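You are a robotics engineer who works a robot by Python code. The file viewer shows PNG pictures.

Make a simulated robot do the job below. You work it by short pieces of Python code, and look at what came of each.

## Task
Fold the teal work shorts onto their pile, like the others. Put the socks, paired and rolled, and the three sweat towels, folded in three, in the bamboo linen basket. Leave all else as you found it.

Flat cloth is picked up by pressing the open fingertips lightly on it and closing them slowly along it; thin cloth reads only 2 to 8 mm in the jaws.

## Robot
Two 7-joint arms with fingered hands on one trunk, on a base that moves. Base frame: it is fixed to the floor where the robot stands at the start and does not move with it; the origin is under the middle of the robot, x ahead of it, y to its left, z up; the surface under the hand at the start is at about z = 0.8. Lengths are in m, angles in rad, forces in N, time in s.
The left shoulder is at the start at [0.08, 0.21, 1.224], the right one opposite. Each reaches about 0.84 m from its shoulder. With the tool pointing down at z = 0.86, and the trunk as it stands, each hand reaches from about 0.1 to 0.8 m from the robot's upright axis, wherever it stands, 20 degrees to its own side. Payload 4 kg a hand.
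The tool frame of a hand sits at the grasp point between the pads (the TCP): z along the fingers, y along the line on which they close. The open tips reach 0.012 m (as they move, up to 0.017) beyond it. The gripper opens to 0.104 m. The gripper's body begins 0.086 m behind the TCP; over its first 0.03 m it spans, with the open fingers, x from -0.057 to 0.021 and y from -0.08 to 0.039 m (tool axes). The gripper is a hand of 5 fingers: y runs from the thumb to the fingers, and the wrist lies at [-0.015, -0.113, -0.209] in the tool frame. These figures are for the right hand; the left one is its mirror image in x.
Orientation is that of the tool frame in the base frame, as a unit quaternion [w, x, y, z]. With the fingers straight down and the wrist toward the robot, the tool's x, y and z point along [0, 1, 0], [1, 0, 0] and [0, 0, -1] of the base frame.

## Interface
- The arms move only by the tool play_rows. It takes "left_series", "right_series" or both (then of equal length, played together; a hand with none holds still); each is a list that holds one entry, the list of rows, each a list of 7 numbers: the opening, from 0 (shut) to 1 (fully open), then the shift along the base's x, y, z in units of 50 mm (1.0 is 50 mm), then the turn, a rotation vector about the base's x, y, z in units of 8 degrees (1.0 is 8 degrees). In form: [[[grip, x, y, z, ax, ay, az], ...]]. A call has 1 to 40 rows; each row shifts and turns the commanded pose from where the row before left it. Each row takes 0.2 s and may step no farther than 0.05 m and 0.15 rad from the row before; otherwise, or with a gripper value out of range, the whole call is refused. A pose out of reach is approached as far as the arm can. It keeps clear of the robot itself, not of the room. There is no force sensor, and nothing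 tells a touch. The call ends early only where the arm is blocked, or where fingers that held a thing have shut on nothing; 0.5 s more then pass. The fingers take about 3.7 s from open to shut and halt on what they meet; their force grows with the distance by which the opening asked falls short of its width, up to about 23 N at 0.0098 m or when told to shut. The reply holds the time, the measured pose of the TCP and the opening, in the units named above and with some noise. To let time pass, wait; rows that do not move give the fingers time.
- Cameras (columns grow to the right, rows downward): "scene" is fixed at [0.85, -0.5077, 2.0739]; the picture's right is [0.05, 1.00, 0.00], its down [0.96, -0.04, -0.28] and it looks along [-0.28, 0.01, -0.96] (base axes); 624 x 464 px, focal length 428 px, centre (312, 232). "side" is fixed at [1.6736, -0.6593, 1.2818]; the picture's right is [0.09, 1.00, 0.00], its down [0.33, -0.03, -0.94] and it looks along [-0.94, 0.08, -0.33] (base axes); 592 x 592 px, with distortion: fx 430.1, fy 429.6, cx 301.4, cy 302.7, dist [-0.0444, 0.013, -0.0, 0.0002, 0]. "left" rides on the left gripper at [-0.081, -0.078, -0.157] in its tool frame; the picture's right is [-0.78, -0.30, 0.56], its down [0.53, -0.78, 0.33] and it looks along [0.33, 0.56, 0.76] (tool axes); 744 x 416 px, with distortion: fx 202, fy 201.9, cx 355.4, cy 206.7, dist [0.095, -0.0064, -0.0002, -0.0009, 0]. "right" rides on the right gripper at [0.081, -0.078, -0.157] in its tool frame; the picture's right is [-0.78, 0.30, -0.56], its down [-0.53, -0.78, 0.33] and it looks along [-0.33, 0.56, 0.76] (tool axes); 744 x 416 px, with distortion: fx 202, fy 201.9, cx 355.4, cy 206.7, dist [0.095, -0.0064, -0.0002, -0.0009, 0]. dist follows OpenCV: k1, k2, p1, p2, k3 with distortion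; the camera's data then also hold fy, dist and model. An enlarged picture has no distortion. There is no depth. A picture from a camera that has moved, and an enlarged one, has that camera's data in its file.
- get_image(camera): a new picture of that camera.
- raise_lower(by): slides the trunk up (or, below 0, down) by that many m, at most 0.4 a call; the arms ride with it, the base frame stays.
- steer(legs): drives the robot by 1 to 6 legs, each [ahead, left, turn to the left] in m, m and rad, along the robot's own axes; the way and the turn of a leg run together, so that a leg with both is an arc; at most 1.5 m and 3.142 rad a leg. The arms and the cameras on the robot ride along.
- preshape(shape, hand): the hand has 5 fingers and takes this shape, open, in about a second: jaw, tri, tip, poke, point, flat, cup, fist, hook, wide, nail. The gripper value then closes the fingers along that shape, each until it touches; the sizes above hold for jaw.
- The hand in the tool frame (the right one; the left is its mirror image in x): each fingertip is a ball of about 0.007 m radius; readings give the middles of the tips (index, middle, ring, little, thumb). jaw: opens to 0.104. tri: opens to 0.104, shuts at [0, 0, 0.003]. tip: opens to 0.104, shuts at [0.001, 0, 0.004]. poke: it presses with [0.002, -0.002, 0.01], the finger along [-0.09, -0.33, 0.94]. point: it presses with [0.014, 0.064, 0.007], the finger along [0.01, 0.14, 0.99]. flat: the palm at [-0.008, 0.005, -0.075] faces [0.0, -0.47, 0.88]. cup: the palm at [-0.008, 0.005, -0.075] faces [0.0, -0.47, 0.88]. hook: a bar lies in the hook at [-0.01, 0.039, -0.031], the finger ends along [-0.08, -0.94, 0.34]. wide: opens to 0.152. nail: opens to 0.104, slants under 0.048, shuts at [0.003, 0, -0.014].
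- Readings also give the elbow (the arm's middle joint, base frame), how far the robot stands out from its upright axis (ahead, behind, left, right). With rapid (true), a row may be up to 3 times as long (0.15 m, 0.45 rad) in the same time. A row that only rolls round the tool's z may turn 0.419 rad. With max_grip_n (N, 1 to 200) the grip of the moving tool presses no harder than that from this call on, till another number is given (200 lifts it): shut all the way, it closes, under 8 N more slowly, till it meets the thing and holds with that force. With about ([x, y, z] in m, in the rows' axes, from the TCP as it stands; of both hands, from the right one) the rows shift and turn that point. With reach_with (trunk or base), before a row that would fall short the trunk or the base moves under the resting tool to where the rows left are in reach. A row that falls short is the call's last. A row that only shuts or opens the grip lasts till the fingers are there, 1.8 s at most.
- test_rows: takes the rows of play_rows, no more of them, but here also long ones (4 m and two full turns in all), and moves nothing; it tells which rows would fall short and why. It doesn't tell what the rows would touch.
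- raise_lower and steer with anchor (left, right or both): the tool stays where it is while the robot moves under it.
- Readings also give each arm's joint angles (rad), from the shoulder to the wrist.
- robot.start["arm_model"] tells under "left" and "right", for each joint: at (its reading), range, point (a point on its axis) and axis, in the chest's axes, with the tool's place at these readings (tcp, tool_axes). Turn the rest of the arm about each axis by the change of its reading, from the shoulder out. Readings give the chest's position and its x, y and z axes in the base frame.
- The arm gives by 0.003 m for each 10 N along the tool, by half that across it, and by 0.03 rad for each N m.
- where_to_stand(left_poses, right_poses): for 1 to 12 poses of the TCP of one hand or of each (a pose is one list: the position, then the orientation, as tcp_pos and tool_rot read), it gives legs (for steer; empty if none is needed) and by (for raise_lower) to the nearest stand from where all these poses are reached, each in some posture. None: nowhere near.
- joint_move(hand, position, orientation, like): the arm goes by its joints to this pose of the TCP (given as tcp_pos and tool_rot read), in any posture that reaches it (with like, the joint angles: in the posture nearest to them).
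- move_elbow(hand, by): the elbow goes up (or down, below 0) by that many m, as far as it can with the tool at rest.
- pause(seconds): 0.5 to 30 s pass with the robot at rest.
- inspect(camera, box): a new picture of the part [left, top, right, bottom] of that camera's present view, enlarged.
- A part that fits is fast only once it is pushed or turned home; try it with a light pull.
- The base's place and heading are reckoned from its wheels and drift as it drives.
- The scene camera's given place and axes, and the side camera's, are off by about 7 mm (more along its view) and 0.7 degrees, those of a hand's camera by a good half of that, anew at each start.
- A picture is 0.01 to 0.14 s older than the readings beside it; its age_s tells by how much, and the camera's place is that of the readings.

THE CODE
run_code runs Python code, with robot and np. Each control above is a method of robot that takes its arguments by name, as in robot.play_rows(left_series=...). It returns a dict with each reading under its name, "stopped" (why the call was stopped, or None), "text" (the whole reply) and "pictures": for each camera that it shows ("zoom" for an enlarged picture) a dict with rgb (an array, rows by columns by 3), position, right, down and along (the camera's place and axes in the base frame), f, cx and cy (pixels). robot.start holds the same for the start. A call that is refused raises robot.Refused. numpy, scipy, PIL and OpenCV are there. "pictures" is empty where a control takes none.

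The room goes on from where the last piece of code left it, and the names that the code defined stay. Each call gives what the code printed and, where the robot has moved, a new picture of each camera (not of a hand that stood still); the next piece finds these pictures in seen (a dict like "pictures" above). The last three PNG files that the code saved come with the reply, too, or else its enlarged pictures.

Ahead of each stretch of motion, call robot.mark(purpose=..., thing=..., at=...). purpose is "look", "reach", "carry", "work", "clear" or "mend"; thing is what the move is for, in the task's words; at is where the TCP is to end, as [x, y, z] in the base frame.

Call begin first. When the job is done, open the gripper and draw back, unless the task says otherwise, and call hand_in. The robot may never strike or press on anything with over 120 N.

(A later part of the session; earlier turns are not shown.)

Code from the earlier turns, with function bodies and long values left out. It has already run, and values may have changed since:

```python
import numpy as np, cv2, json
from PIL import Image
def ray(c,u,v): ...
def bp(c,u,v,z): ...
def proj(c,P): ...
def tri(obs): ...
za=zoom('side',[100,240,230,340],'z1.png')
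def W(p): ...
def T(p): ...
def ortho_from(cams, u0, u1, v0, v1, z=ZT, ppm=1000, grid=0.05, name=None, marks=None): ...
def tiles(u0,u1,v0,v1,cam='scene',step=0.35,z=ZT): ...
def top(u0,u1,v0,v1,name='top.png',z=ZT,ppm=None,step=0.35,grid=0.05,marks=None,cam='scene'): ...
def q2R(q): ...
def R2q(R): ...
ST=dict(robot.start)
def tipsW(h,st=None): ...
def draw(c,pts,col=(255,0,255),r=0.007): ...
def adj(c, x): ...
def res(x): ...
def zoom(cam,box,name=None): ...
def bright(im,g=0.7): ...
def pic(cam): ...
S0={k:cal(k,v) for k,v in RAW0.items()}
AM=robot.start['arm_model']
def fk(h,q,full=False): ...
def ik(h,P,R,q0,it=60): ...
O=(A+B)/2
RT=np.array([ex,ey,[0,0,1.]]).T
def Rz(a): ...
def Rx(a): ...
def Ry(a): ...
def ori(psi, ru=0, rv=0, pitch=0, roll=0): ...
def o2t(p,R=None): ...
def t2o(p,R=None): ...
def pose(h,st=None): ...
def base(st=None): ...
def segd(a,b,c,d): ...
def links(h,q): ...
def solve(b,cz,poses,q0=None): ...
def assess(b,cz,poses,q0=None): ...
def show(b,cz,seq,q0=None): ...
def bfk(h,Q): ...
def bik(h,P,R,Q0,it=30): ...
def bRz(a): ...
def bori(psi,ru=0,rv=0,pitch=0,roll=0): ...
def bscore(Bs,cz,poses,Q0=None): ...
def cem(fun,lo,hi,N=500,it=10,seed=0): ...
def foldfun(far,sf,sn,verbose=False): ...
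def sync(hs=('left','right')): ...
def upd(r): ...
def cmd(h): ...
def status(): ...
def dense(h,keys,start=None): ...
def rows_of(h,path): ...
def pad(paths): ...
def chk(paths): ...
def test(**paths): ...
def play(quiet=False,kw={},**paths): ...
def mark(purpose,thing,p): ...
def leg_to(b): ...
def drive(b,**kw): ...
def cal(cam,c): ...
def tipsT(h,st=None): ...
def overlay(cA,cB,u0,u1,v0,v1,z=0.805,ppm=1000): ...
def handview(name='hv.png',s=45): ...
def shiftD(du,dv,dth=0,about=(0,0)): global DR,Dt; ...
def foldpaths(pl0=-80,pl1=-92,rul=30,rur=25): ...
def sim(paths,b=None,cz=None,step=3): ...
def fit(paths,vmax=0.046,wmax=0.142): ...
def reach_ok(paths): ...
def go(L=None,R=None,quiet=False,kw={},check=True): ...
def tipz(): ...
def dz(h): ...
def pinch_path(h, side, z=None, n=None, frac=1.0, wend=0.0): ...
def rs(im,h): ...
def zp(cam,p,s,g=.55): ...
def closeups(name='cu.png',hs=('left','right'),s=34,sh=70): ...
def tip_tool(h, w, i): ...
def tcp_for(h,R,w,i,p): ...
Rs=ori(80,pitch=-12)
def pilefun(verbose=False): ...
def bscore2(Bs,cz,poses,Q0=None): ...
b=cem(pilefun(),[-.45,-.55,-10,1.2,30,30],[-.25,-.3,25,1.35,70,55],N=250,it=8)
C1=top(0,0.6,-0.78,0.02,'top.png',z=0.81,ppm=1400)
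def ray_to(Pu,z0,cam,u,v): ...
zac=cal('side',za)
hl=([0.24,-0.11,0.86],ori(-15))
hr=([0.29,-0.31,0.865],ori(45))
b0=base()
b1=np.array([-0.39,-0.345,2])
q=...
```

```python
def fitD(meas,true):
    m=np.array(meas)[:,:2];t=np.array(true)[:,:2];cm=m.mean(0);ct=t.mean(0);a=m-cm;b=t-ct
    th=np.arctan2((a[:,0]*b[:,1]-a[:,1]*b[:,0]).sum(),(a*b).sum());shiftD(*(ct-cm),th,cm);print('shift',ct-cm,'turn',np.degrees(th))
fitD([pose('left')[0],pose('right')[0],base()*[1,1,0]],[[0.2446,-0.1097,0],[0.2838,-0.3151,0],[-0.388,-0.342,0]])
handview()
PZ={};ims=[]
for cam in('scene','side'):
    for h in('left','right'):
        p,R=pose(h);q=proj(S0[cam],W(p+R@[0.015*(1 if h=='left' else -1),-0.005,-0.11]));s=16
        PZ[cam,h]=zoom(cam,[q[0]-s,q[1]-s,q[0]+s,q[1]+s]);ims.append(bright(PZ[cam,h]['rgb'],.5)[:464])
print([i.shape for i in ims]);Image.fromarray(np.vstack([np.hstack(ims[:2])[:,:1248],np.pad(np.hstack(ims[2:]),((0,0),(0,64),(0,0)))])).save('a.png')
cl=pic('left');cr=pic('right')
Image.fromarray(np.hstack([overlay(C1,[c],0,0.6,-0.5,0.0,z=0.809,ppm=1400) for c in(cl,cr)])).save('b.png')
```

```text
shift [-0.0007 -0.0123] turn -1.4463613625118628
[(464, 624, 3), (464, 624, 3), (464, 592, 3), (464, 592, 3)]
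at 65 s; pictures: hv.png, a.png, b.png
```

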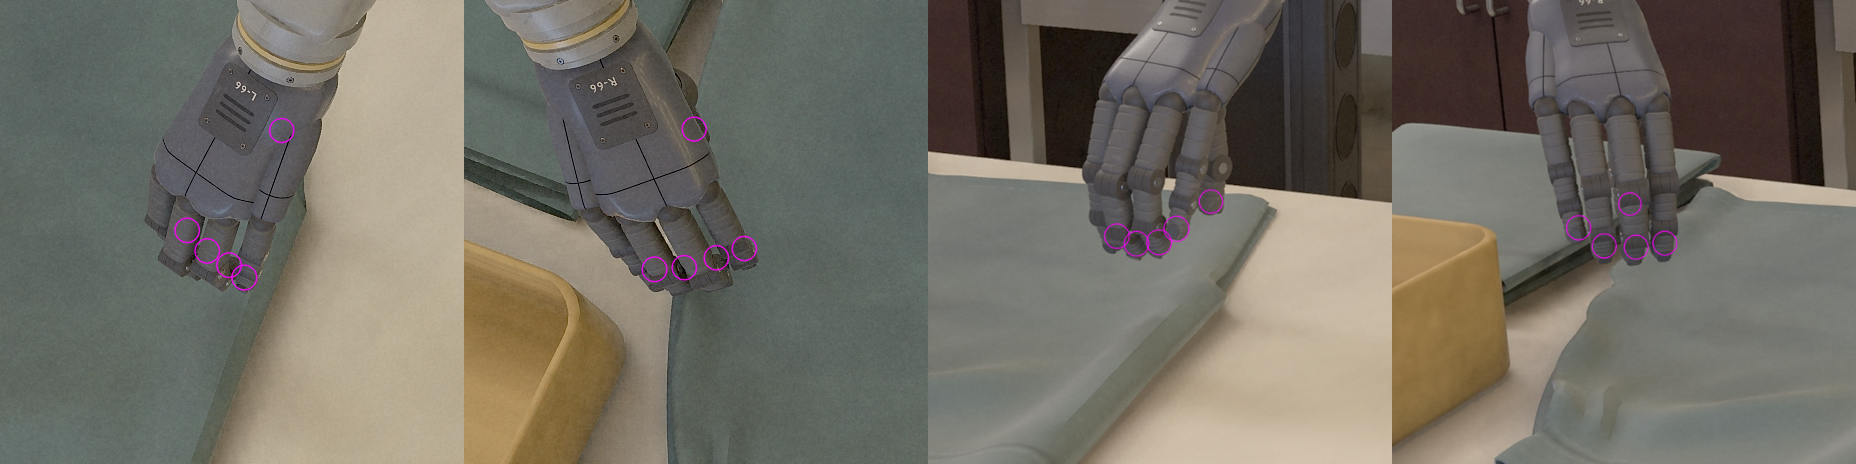

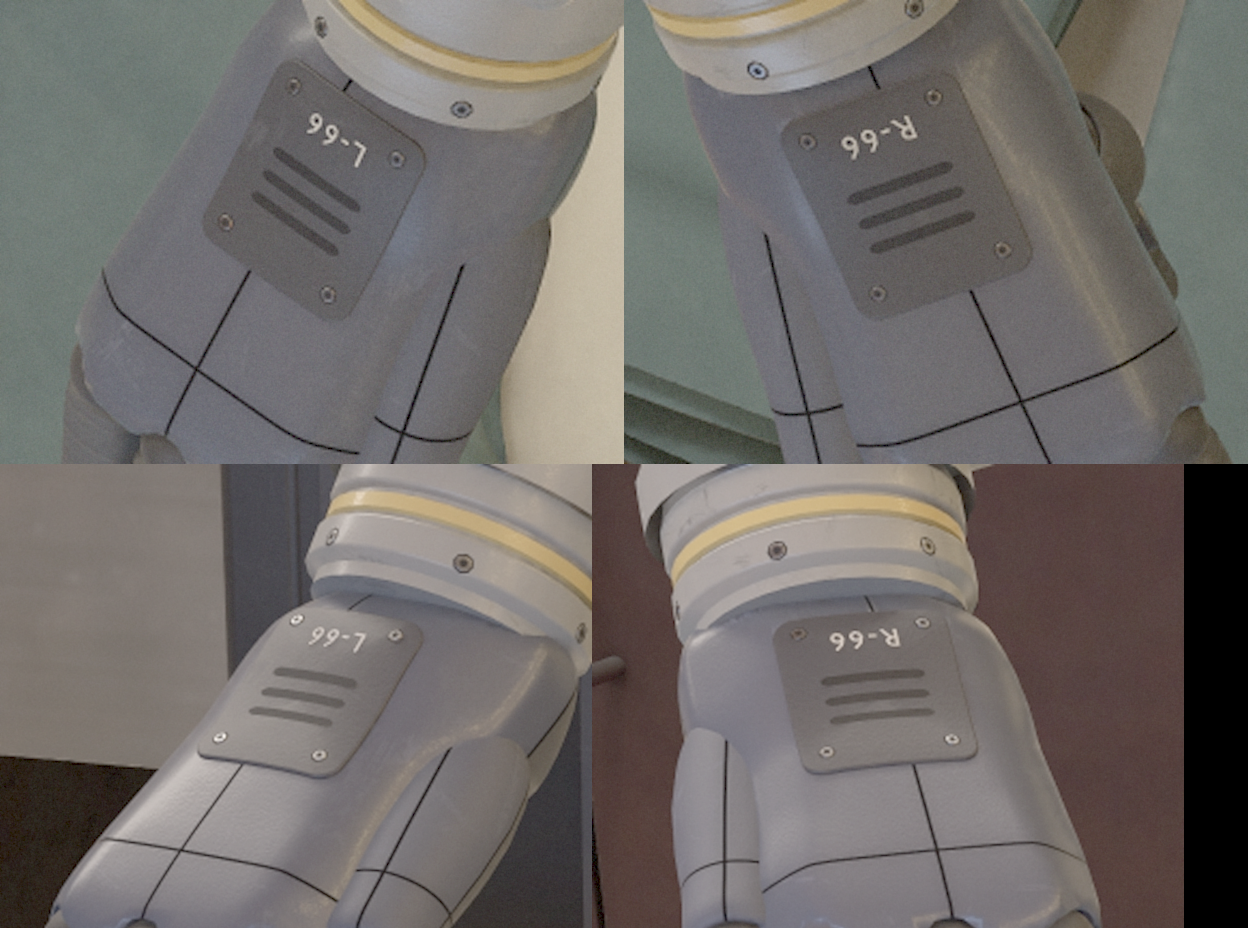

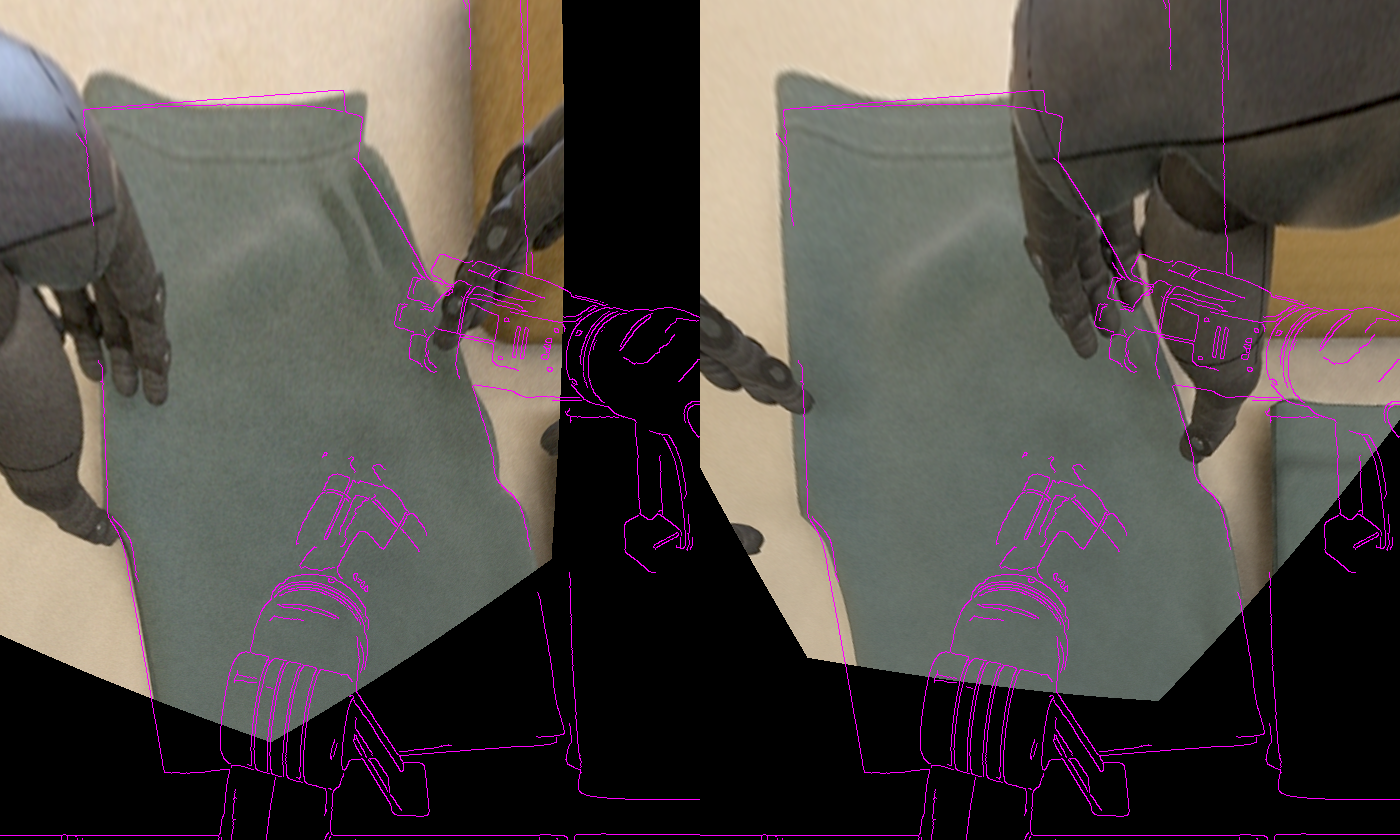

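```python
SCR={}
px={'left':([(294,87),(397,159),(226,222),(328,295)],[(296,156),(396,171),(220,273),(319,291)]),
    'right':([(807-624,142),(934-624,96),(878-624,293),(1002-624,250)],[(798-592,170),(922-592,159),(827-592,287),(952-592,275)])}
for h in px:
    p,R=pose(h);S=[]
    for a,b in zip(*px[h]):
        X,e=tri([(PZ['scene',h],*a),(PZ['side',h],*b)]);S.append(R.T@(T(X)-p));print(h,S[-1],e)
    SCR[h]=np.array(S)
def plate_img(c,h,half,ppm=3000):
    p,R=pose(h);S=SCR[h];c0=S.mean(0);a=S[1]+S[3]-S[0]-S[2];a/=np.linalg.norm(a);b=S[2]+S[3]-S[0]-S[1];b-=a*(a@b);b/=np.linalg.norm(b)
    g=(np.arange(int(2*half*ppm))+.5)/ppm-half;X,Y=np.meshgrid(g,g)
    P=(c0+X[...,None]*a+Y[...,None]*b)@R.T+p;q=proj(c,O+P@RT.T).astype(np.float32)-.5
    im=cv2.remap(cv2.cvtColor(c['rgb'],cv2.COLOR_RGB2GRAY),q[...,0],q[...,1],cv2.INTER_LINEAR,borderMode=cv2.BORDER_REPLICATE).astype(np.float32)
    im=np.log(im+8);im=cv2.GaussianBlur(im,(0,0),1)-cv2.GaussianBlur(im,(0,0),8)
    return im,p+R@c0,R@a,R@b
TPL={h:plate_img(PZ['scene',h],h,0.018)[0] for h in px}
def find_plate(h):
    p,R=pose(h);q=proj(S0['scene'],W(p+R@SCR[h].mean(0)));s=30
    if not(10<q[0]<614 and 10<q[1]<454):return None
    q=np.clip(q,s,[624-s,464-s]);c=zoom('scene',[q[0]-s,q[1]-s,q[0]+s,q[1]+s])
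    im,c0,a,b=plate_img(c,h,0.06);m=cv2.matchTemplate(im,TPL[h],cv2.TM_CCOEFF_NORMED);j,i=np.unravel_index(m.argmax(),m.shape)
    k=(m.shape[0]-1)/2;X=c0+a*(i-k)/3000+b*(j-k)/3000
    Xt=T(bp(S0['scene'],*proj(S0['scene'],W(X)),c0[2]));return c0,Xt,float(m.max())
def register(apply=True):
    M=[];Tt=[]
    for h in('left','right'):
        f=find_plate(h)
        if f: print(h,'off mm',np.round((f[1]-f[0])[:2]*1e3,1),'ncc',round(f[2],2))
        if f and f[2]>0.55:M.append(f[0]);Tt.append(f[1])
    if apply and M:
        if len(M)==2 and np.linalg.norm((M[0]-M[1])[:2])>0.15: fitD(M,Tt)
        else: shiftD(*(np.mean(Tt,0)-np.mean(M,0))[:2])
register(False)
def two(c,R0,half,yaw=8,ang=0):
    pass
VL=-0.431;VR=-0.648
def laykeys(v,v0,u0,s):
    return [(3,[u0,v0,0.815],ori(3.5-8*s),None),(8,[u0+0.01,v0-0.02,1.02],ori(2-8*s,rv=-20),None),(4,[0.275,v0-0.10,1.11],ori(-8*s,rv=-30),None),(7,[0.29,v,1.11],None,None),
            (6,[0.18,v,0.97],ori(-8*s,rv=-38),None),(6,[0.07,v,0.865],ori(-8*s,rv=-45),None),(4,[0.0,v,0.90],None,None)]
pp=dict(left=dense('left',laykeys(VL,-0.105,0.251,1)),right=dense('right',laykeys(VR,-0.322,0.264,-1)));print(reach_ok(pp));sim(pp,step=4)
```

```text
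left [ 0.0023 -0.0219 -0.1338] [0.0004, 0.0004]
left [ 0.0265 -0.0223 -0.1339] [0.0002, 0.0002]
left [ 0.0025  0.0025 -0.1154] [0.0004, 0.0004]
left [ 0.0267  0.0023 -0.1153] [0.0003, 0.0003]
right [-0.0281 -0.0198 -0.1328] [0.0006, 0.0006]
right [-0.0037 -0.0204 -0.1329] [0.0007, 0.0007]
right [-0.0275  0.0048 -0.1145] [0.0006, 0.0006]
right [-0.0034  0.0047 -0.1148] [0.0006, 0.0006]
left off mm [-0.2 -0.2] ncc 0.96
right off mm [-0.  -0.3] ncc 0.95
True
3 {'left': (0.0, 1.03, 3.0, 1.06, 1.0), 'right': (0.0, 0.81, 3.0, 0.84, 1.04), 'gap': 0.03}
7 {'left': (0.0, 0.95, 5.0, 1.36, 1.01), 'right': (0.0, 0.91, 5.0, 1.17, 1.05), 'gap': 0.03}
11 {'left': (0.0, 0.88, 5.0, 1.56, 1.03), 'right': (0.0, 0.79, 5.0, 1.43, 1.07), 'gap': 0.029}
15 {'left': (0.0, 0.83, 5.0, 1.54, 1.06), 'right': (0.0, 0.82, 5.0, 1.62, 1.07), 'gap': 0.028}
19 {'left': (0.0, 0.79, 5.0, 1.21, 1.1), 'right': (0.0, 1.01, 5.0, 1.54, 1.07), 'gap': 0.028}
23 {'left': (0.0, 0.79, 5.0, 1.21, 1.09), 'right': (0.0, 0.89, 0.0, 1.59, 1.04), 'gap': 0.028}
27 {'left': (0.0, 0.79, 5.0, 1.45, 0.99), 'right': (0.0, 0.45, 0.0, 1.82, 0.94), 'gap': 0.028}
31 {'left': (0.0, 0.83, 5.0, 1.42, 0.95), 'right': (0.0, 0.48, 0.0, 1.77, 0.94), 'gap': 0.028}
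35 {'left': (0.0, 0.78, 5.0, 1.5, 0.93), 'right': (0.0, 0.68, 0.0, 1.85, 0.95), 'gap': 0.028}
37 {'left': (0.0, 0.73, 5.0, 1.63, 0.92), 'right': (0.0, 0.59, 3.0, 1.98, 0.96), 'gap': 0.028}
at 65 s; pictures: scene, side, 242_zoom.png, 243_zoom.png
```

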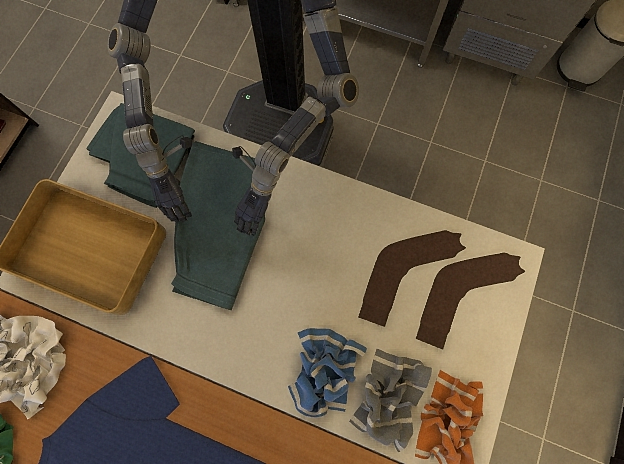

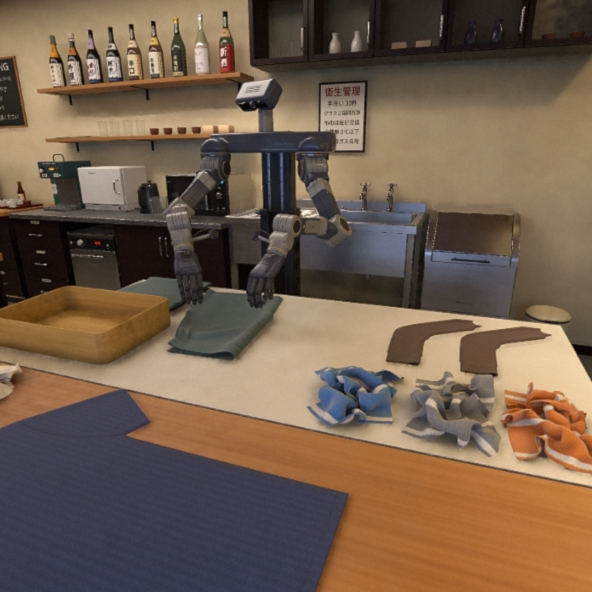

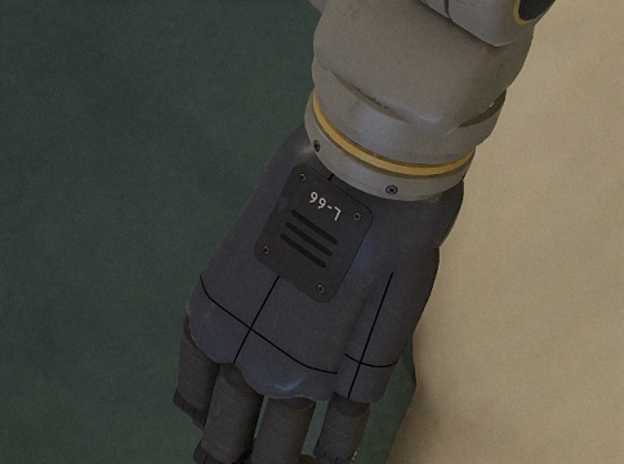

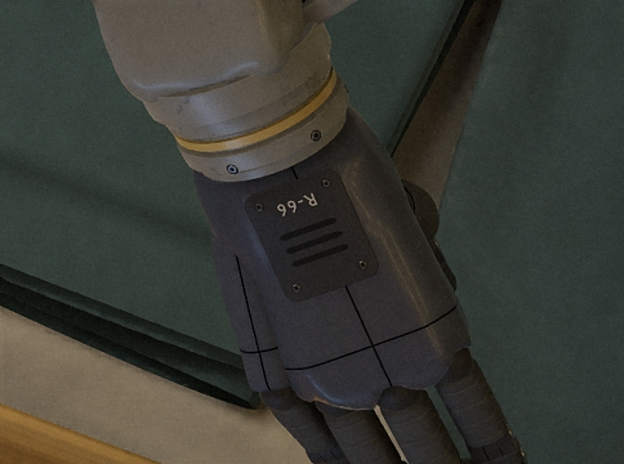

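```python
RL=ori(-3,pitch=0.8);RR=ori(10,pitch=0.8)
go(L=[(6,[0.251,-0.110,0.832],RL,0.085),(4,[0.251,-0.110,0.814],None,None)],R=[(6,[0.264,-0.320,0.832],RR,0.085),(4,[0.264,-0.320,0.814],None,None)]);tipz()
play(left=pinch_path('left',0,0.8135),right=pinch_path('right',0,0.8135));tipz();closeups()
```

```text
left p [ 0.2512 -0.1102  0.8156] err mm [ 0.2 -0.2  1.6] ang 0.4 w 0.0862 q [0.527, 0.752, -0.927, 1.101, 0.443, -0.949, 0.216]
right p [ 0.264  -0.3202  0.8156] err mm [ 0.  -0.2  1.6] ang 0.2 w 0.0862 q [0.031, 0.915, -1.023, 0.873, 0.34, -0.942, 0.693]
base [-0.388 -0.342  1.916] cz 1.2237 t 67.6 stopped None
left tips z [0.8124 0.8129 0.8161 0.8317 0.8116] tool z [0.0042, 0.0037, 0.0005, -0.0151, 0.003]
right tips z [0.8127 0.8123 0.8171 0.832  0.8118] tool z [0.0037, 0.0041, -0.0007, -0.0157, 0.0029]
left p [ 0.251  -0.1114  0.8159] err mm [ 0.  -1.4  2.4] ang 0.7 w 0.0113 q [0.529, 0.752, -0.927, 1.103, 0.447, -0.948, 0.215]
right p [ 0.2646 -0.3196  0.8163] err mm [0.6 0.4 2.8] ang 0.5 w 0.0111 q [0.031, 0.915, -1.023, 0.873, 0.339, -0.939, 0.693]
base [-0.388 -0.342  1.916] cz 1.2237 t 75.8 stopped None
left tips z [0.8122 0.8137 0.8155 0.8287 0.8164] tool z [0.004, 0.0025, 0.0006, -0.0126, -0.0006]
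right tips z [0.8125 0.8128 0.8155 0.8291 0.8162] tool z [0.0041, 0.0038, 0.001, -0.0127, 0.0]
at 76 s; pictures: scene, right, left, side, cu.png
```

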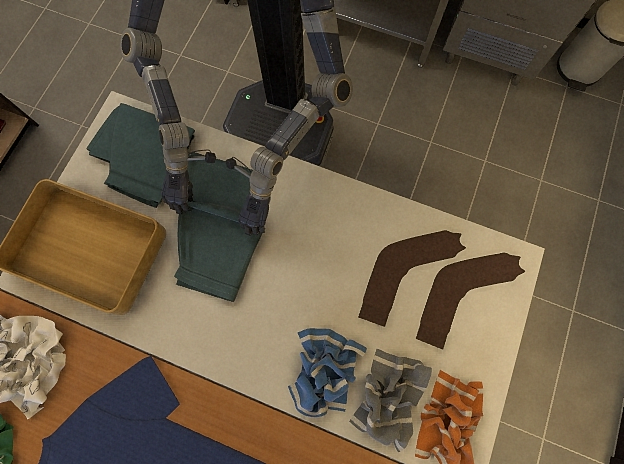

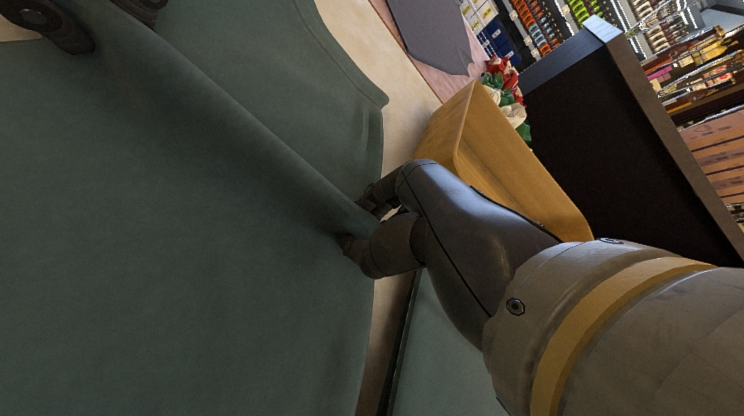

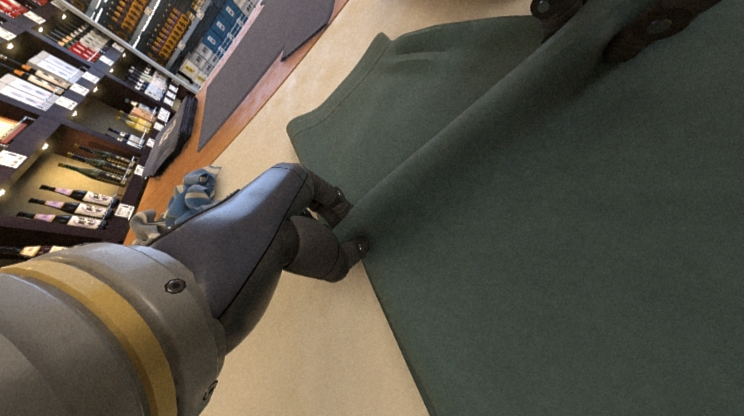

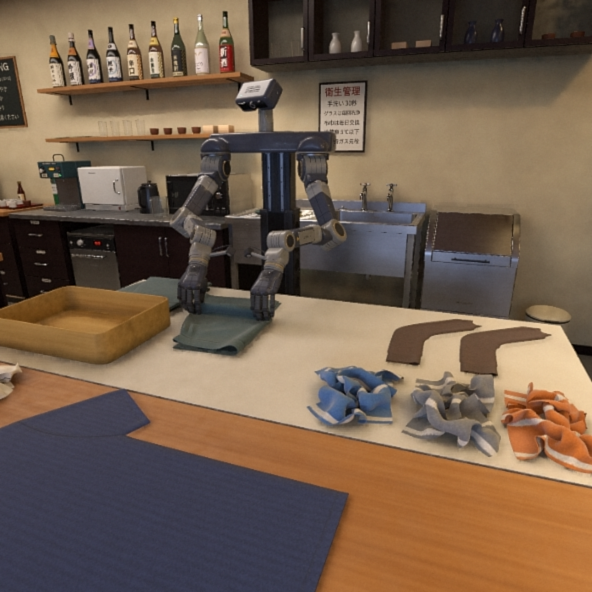

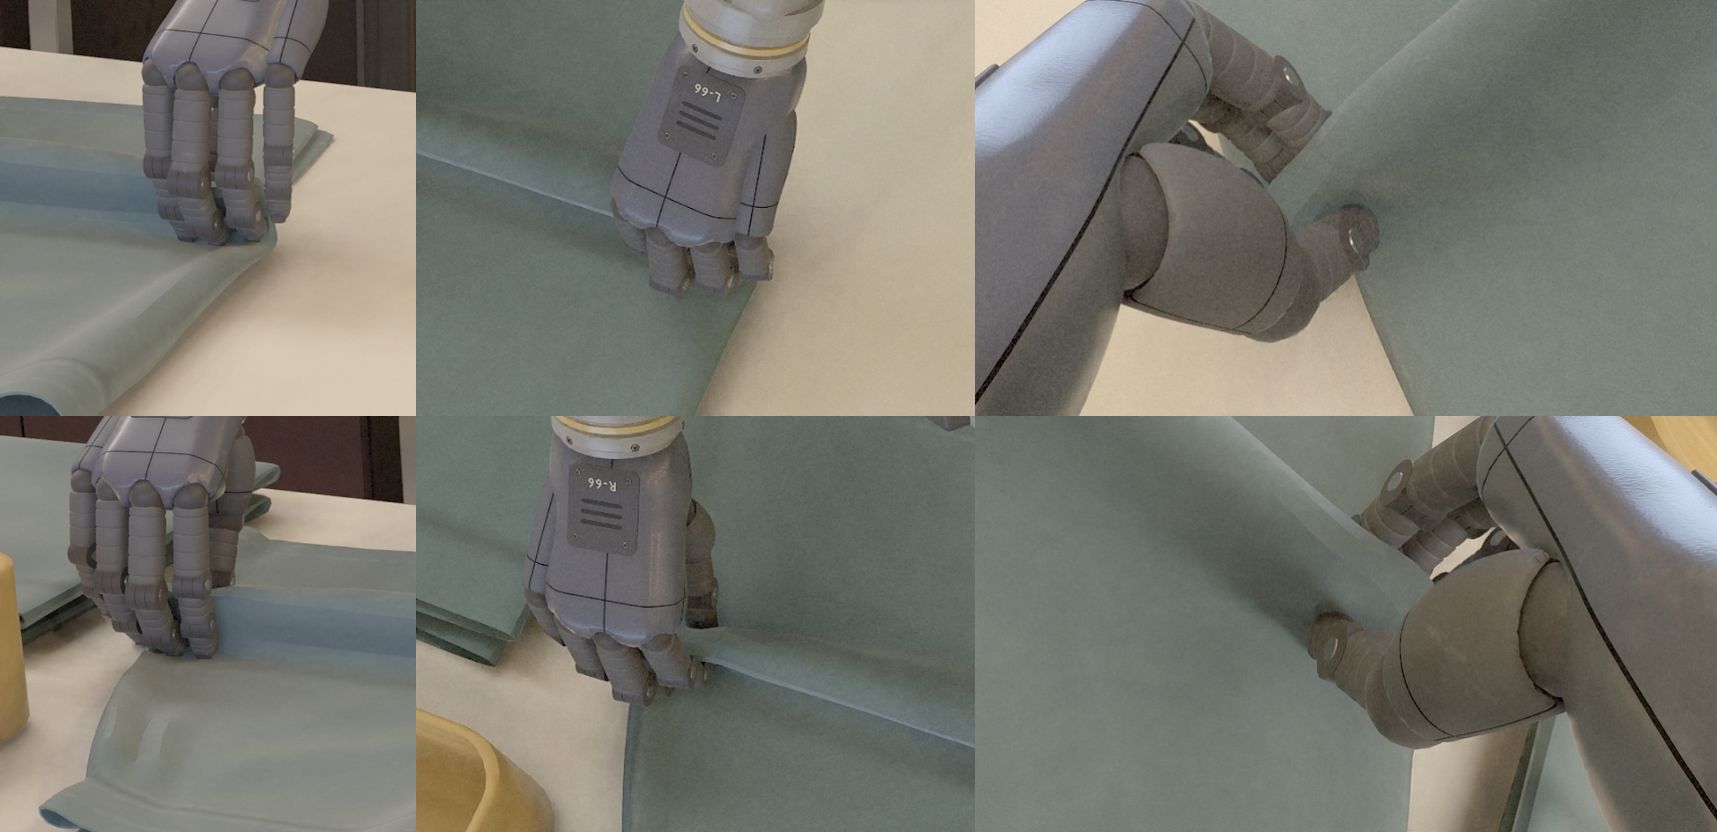

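```python
VL=-0.434;VR=VL-0.211
mark('carry','teal work shorts',[0.07,VR,0.865])
go(L=[(5,[0.252,-0.110,0.90],ori(-4,rv=-3),None),(7,[0.258,-0.115,1.06],ori(-5,rv=-12),None),(4,[0.27,-0.19,1.105],ori(-6.5,rv=-18),None),(9,[0.29,VL,1.105],ori(-6.5,rv=-20),None)],
   R=[(5,[0.264,-0.320,0.90],ori(9,rv=-3),None),(7,[0.266,-0.325,1.06],ori(8,rv=-12),None),(4,[0.274,-0.40,1.105],ori(6.5,rv=-18),None),(9,[0.29,VR,1.105],ori(6.5,rv=-20),None)])
HS=zoom('side',[80,160,260,340],'a.png');HT=zoom('scene',[40,80,230,230],'b.png')
```

```text
left p [ 0.2899 -0.4363  1.1053] err mm [-0.1 -2.3  0.3] ang 0.2 w 0.0041 q [-0.23, 1.346, -0.915, 0.986, 0.229, -1.293, 0.817]
right p [ 0.2894 -0.6472  1.1055] err mm [-0.6 -2.2  0.5] ang 0.1 w 0.0095 q [0.808, 1.134, -0.775, 1.419, 0.749, -1.197, 0.089]
base [-0.388 -0.342  1.916] cz 1.223 t 82.1 stopped None
at 84 s; pictures: scene, right, left, side, a.png, b.png
```

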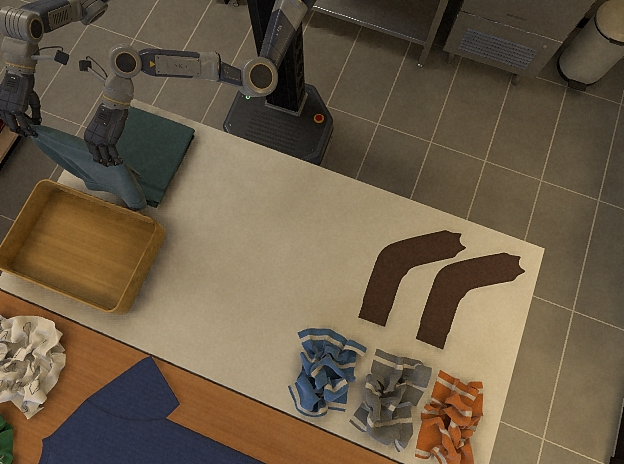

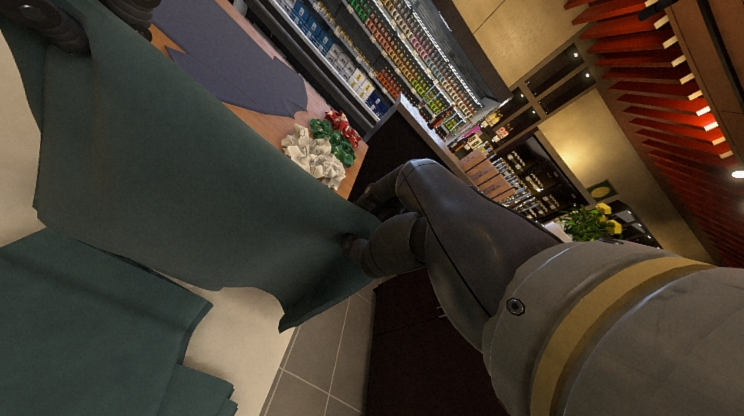

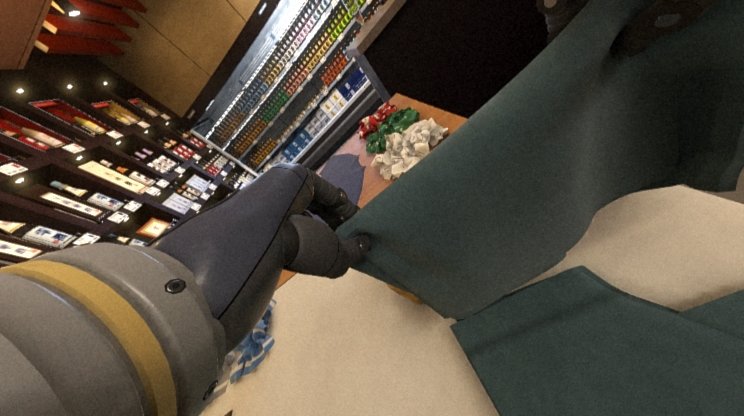

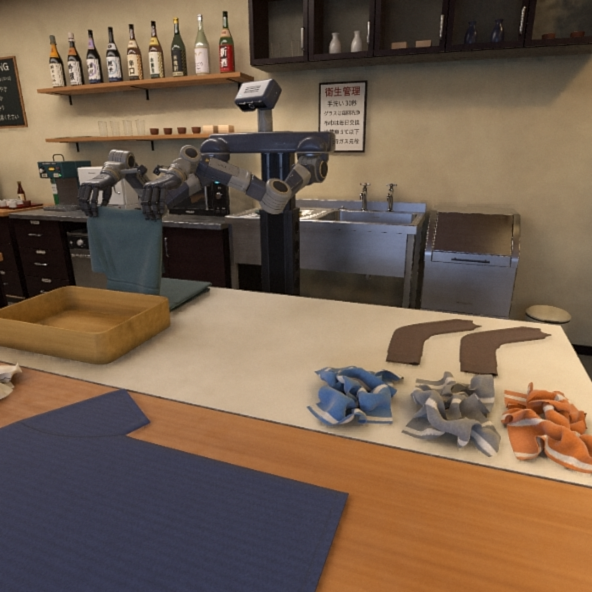

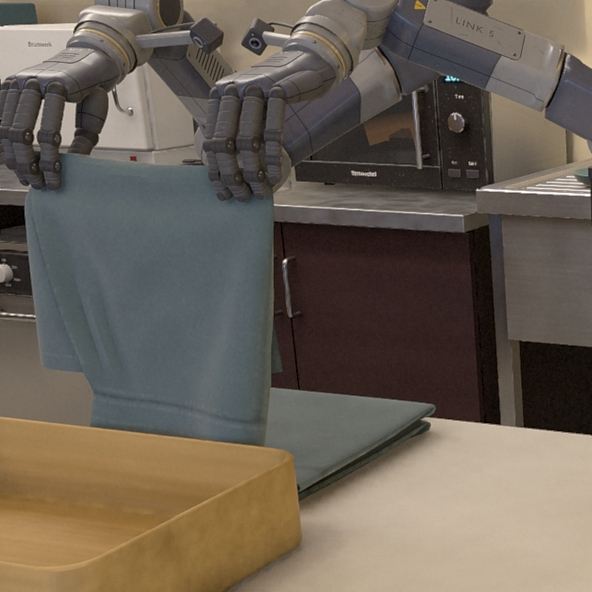

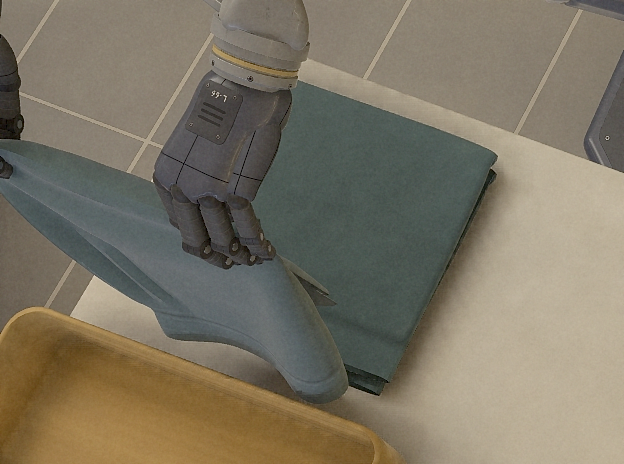

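```python
for z in(0.85,0.865):
    print(z,[np.round(T(bp(HT,*uv,z)),3) for uv in[(325,403),(348,380),(295,392),(165,335),(230,345)]])
print(ST['left_fingertips'],ST['right_fingertips'])
for h in('left','right'):print(h,robot.get_image(camera=h).get(h+'_grip_width'))
closeups(sh=110)
```

```text
0.85 [array([ 0.354, -0.433,  0.85 ]), array([ 0.324, -0.423,  0.85 ]), array([ 0.354, -0.465,  0.85 ]), array([ 0.349, -0.612,  0.85 ]), array([ 0.335, -0.548,  0.85 ])]
0.865 [array([ 0.356, -0.425,  0.865]), array([ 0.327, -0.415,  0.865]), array([ 0.357, -0.457,  0.865]), array([ 0.351, -0.602,  0.865]), array([ 0.337, -0.539,  0.865])]
[[-0.0076, 0.0127, 0.0044], [0.0122, 0.0123, 0.0054], [0.0276, 0.005, 0.0006], [0.043, 0.0073, -0.012], [-0.0032, -0.0048, 0.0008]] [[0.006, 0.0138, 0.0041], [-0.0109, 0.0141, 0.0046], [-0.0275, 0.0088, 0.0008], [-0.0429, 0.0106, -0.0114], [0.0019, -0.0048, 0.0]]
left None
right None
at 84 s; pictures: cu.png
```

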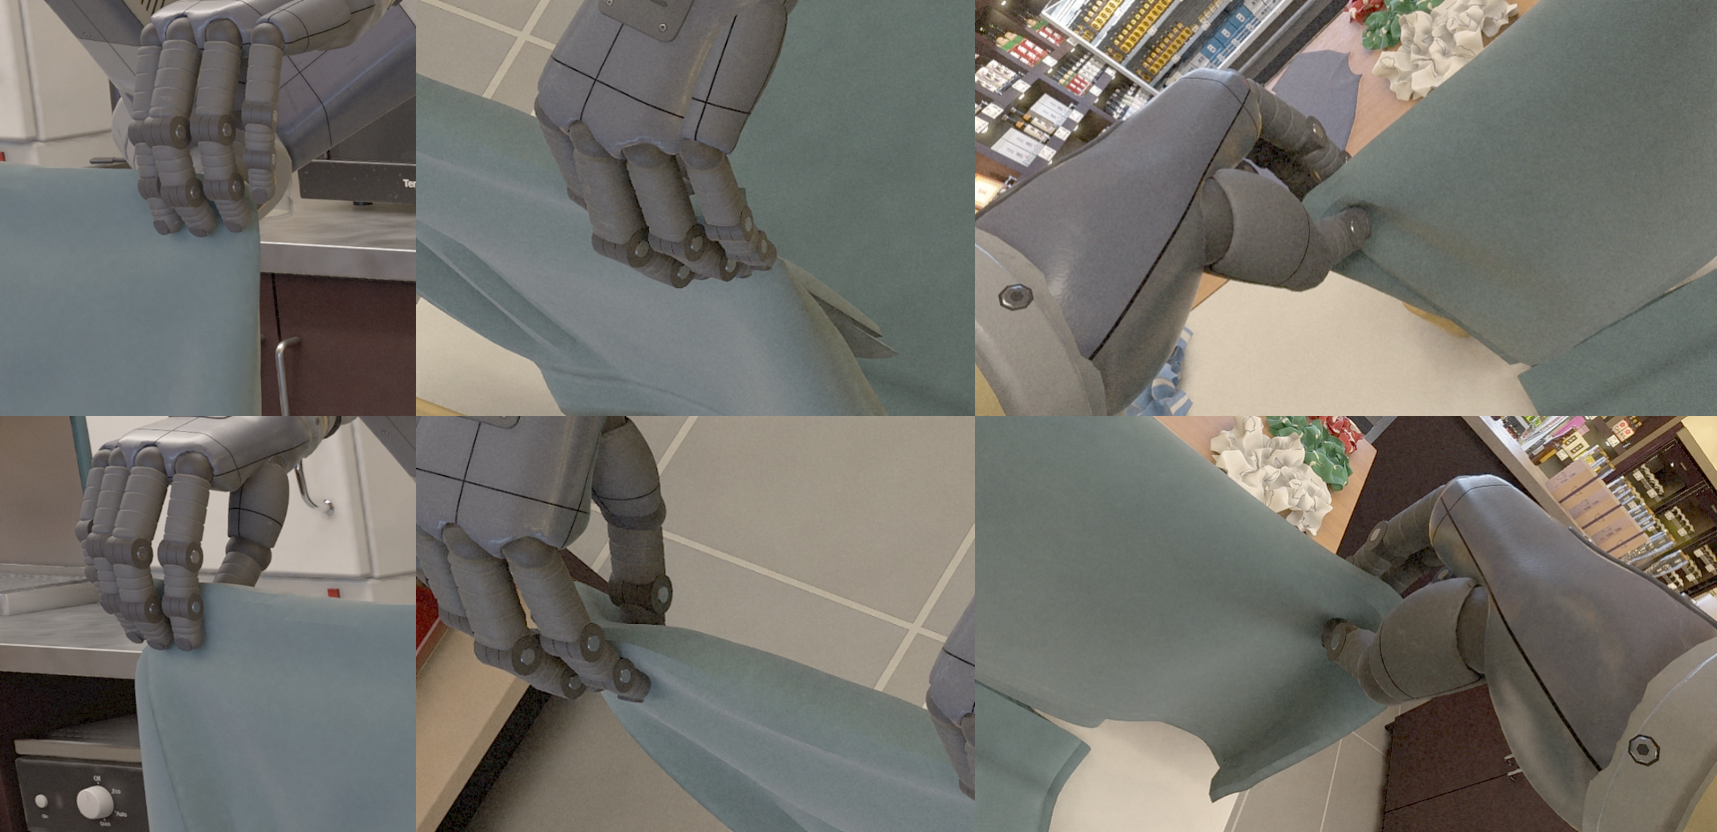

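```python
VL=-0.424;VR=VL-0.211
def both(keys,sep=None,yaw=6.5):
    return ([(n,[u,VL,z],ori(-yaw,rv=-pt),g) for n,u,z,pt,g in keys],[(n,[u,VR,z],ori(yaw,rv=-pt),g) for n,u,z,pt,g in keys])
go(*both([(4,0.268,1.07,22,None),(6,0.218,0.995,30,None)]))
HS=zoom('side',[80,180,260,360],'a.png');HT=zoom('scene',[40,80,230,230],'b.png')
Image.fromarray(np.vstack([bright(pic(h)['rgb'],.5) for h in('left','right')])).save('c.png')
```

```text
left p [ 0.2166 -0.4264  0.996 ] err mm [-1.4 -2.4  1. ] ang 0.2 w 0.0039 q [-0.079, 0.949, -1.147, 1.391, -0.195, -1.274, 1.114]
right p [ 0.2173 -0.636   0.9959] err mm [-0.7 -1.   0.9] ang 0.3 w 0.0094 q [1.103, 0.571, -0.948, 1.772, 0.536, -0.902, -0.073]
base [-0.388 -0.342  1.916] cz 1.224 t 87.0 stopped None
at 87 s; pictures: scene, right, left, side, a.png, b.png, c.png
```

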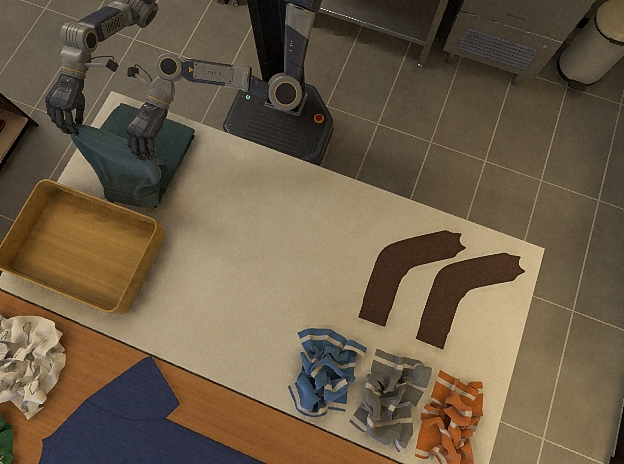

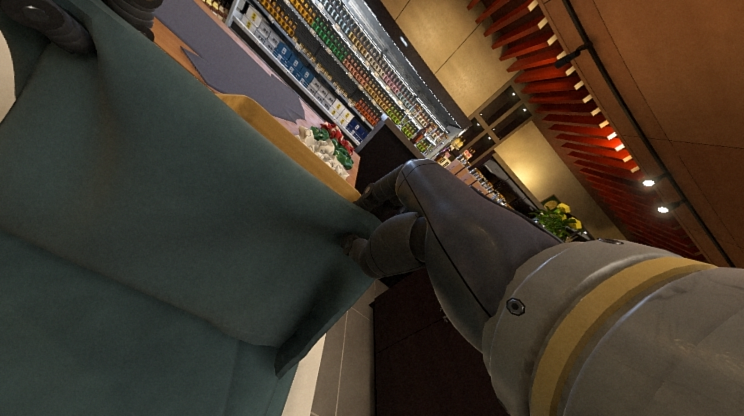

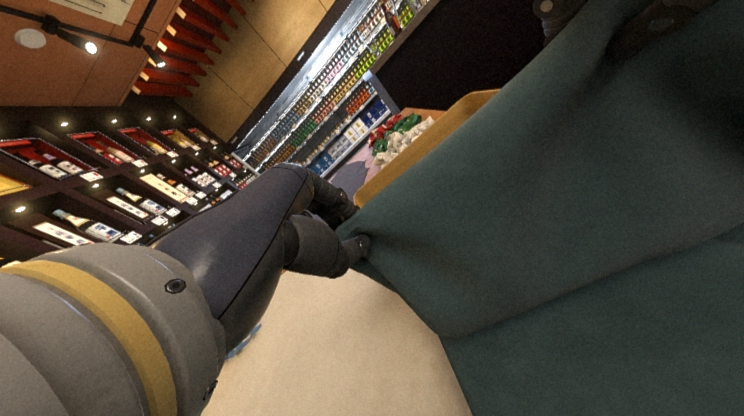

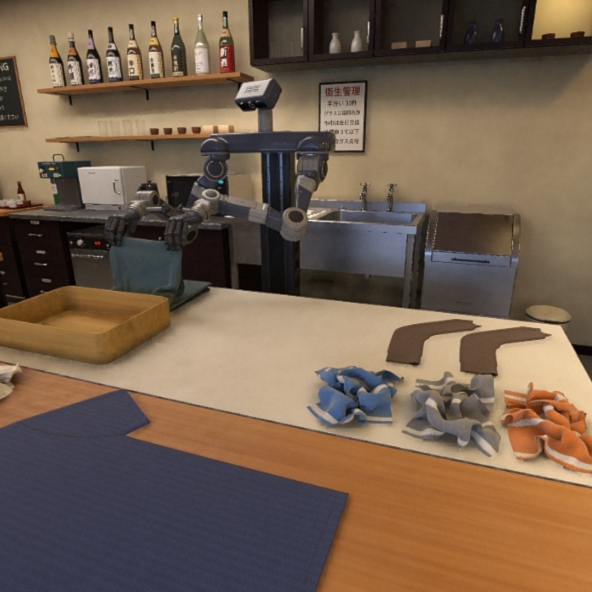

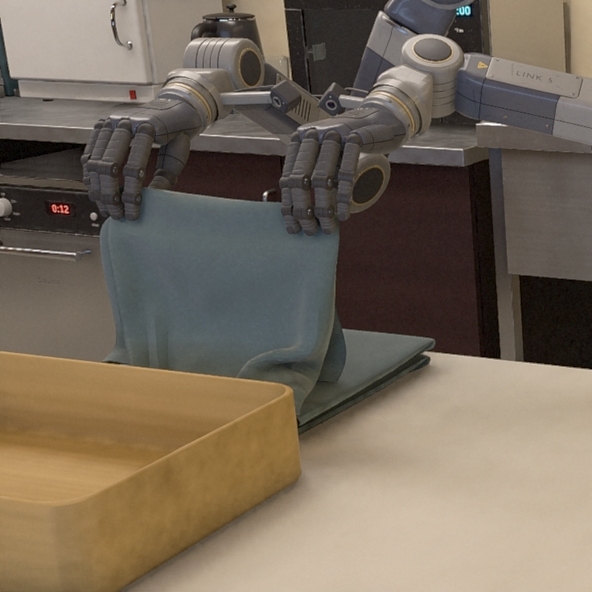

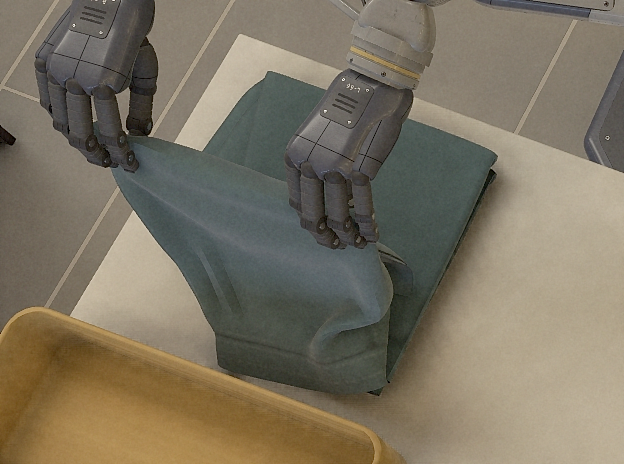

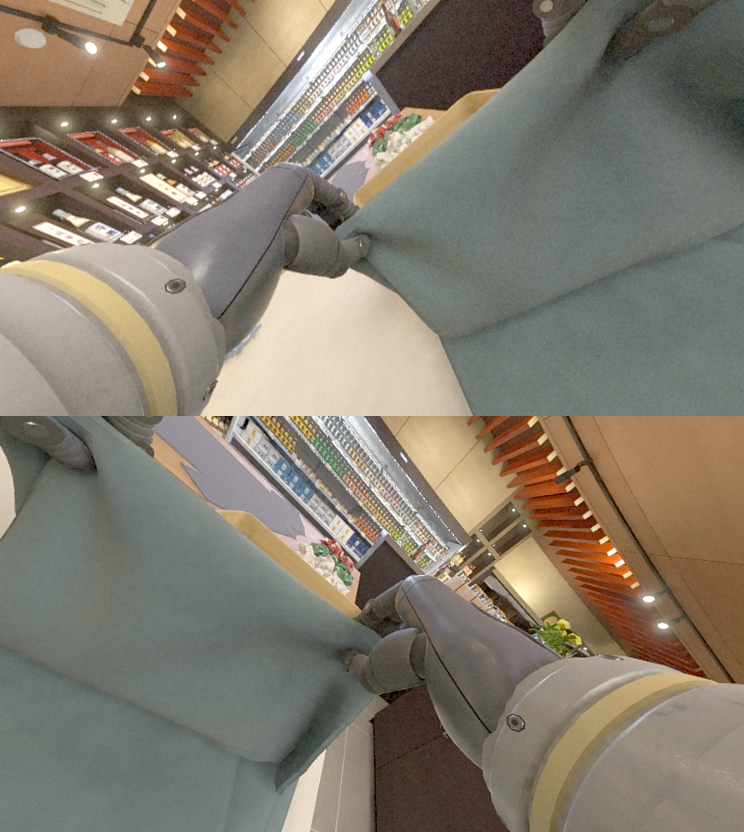

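```python
go(L=[(5,[0.155,VL+0.003,0.948],ori(-8,rv=-34),None),(5,[0.102,VL+0.006,0.895],ori(-10,rv=-40),None)],
   R=[(5,[0.155,VR+0.003,0.948],ori(16,rv=-34),None),(5,[0.100,VR+0.006,0.895],ori(18,rv=-40),None)])
HS=zoom('side',[90,220,240,350],'a.png');top(-0.02,0.38,-0.78,-0.33,'top.png',z=0.835,ppm=2000)
Image.fromarray(np.vstack([bright(pic(h)['rgb'],.5) for h in('left','right')])).save('c.png')
```

```text
left p [ 0.1012 -0.4193  0.8953] err mm [-0.8 -1.3  0.3] ang 0.3 w 0.0038 q [0.103, 0.576, -1.559, 1.552, -0.759, -1.309, 1.398]
right p [ 0.099  -0.63    0.8964] err mm [-1.  -1.   1.4] ang 0.3 w 0.0092 q [1.569, -0.248, -0.754, 1.874, 1.044, -1.065, -1.496]
base [-0.388 -0.342  1.916] cz 1.2238 t 90.3 stopped None
at 92 s; pictures: scene, right, left, side, a.png, top.png, c.png
```

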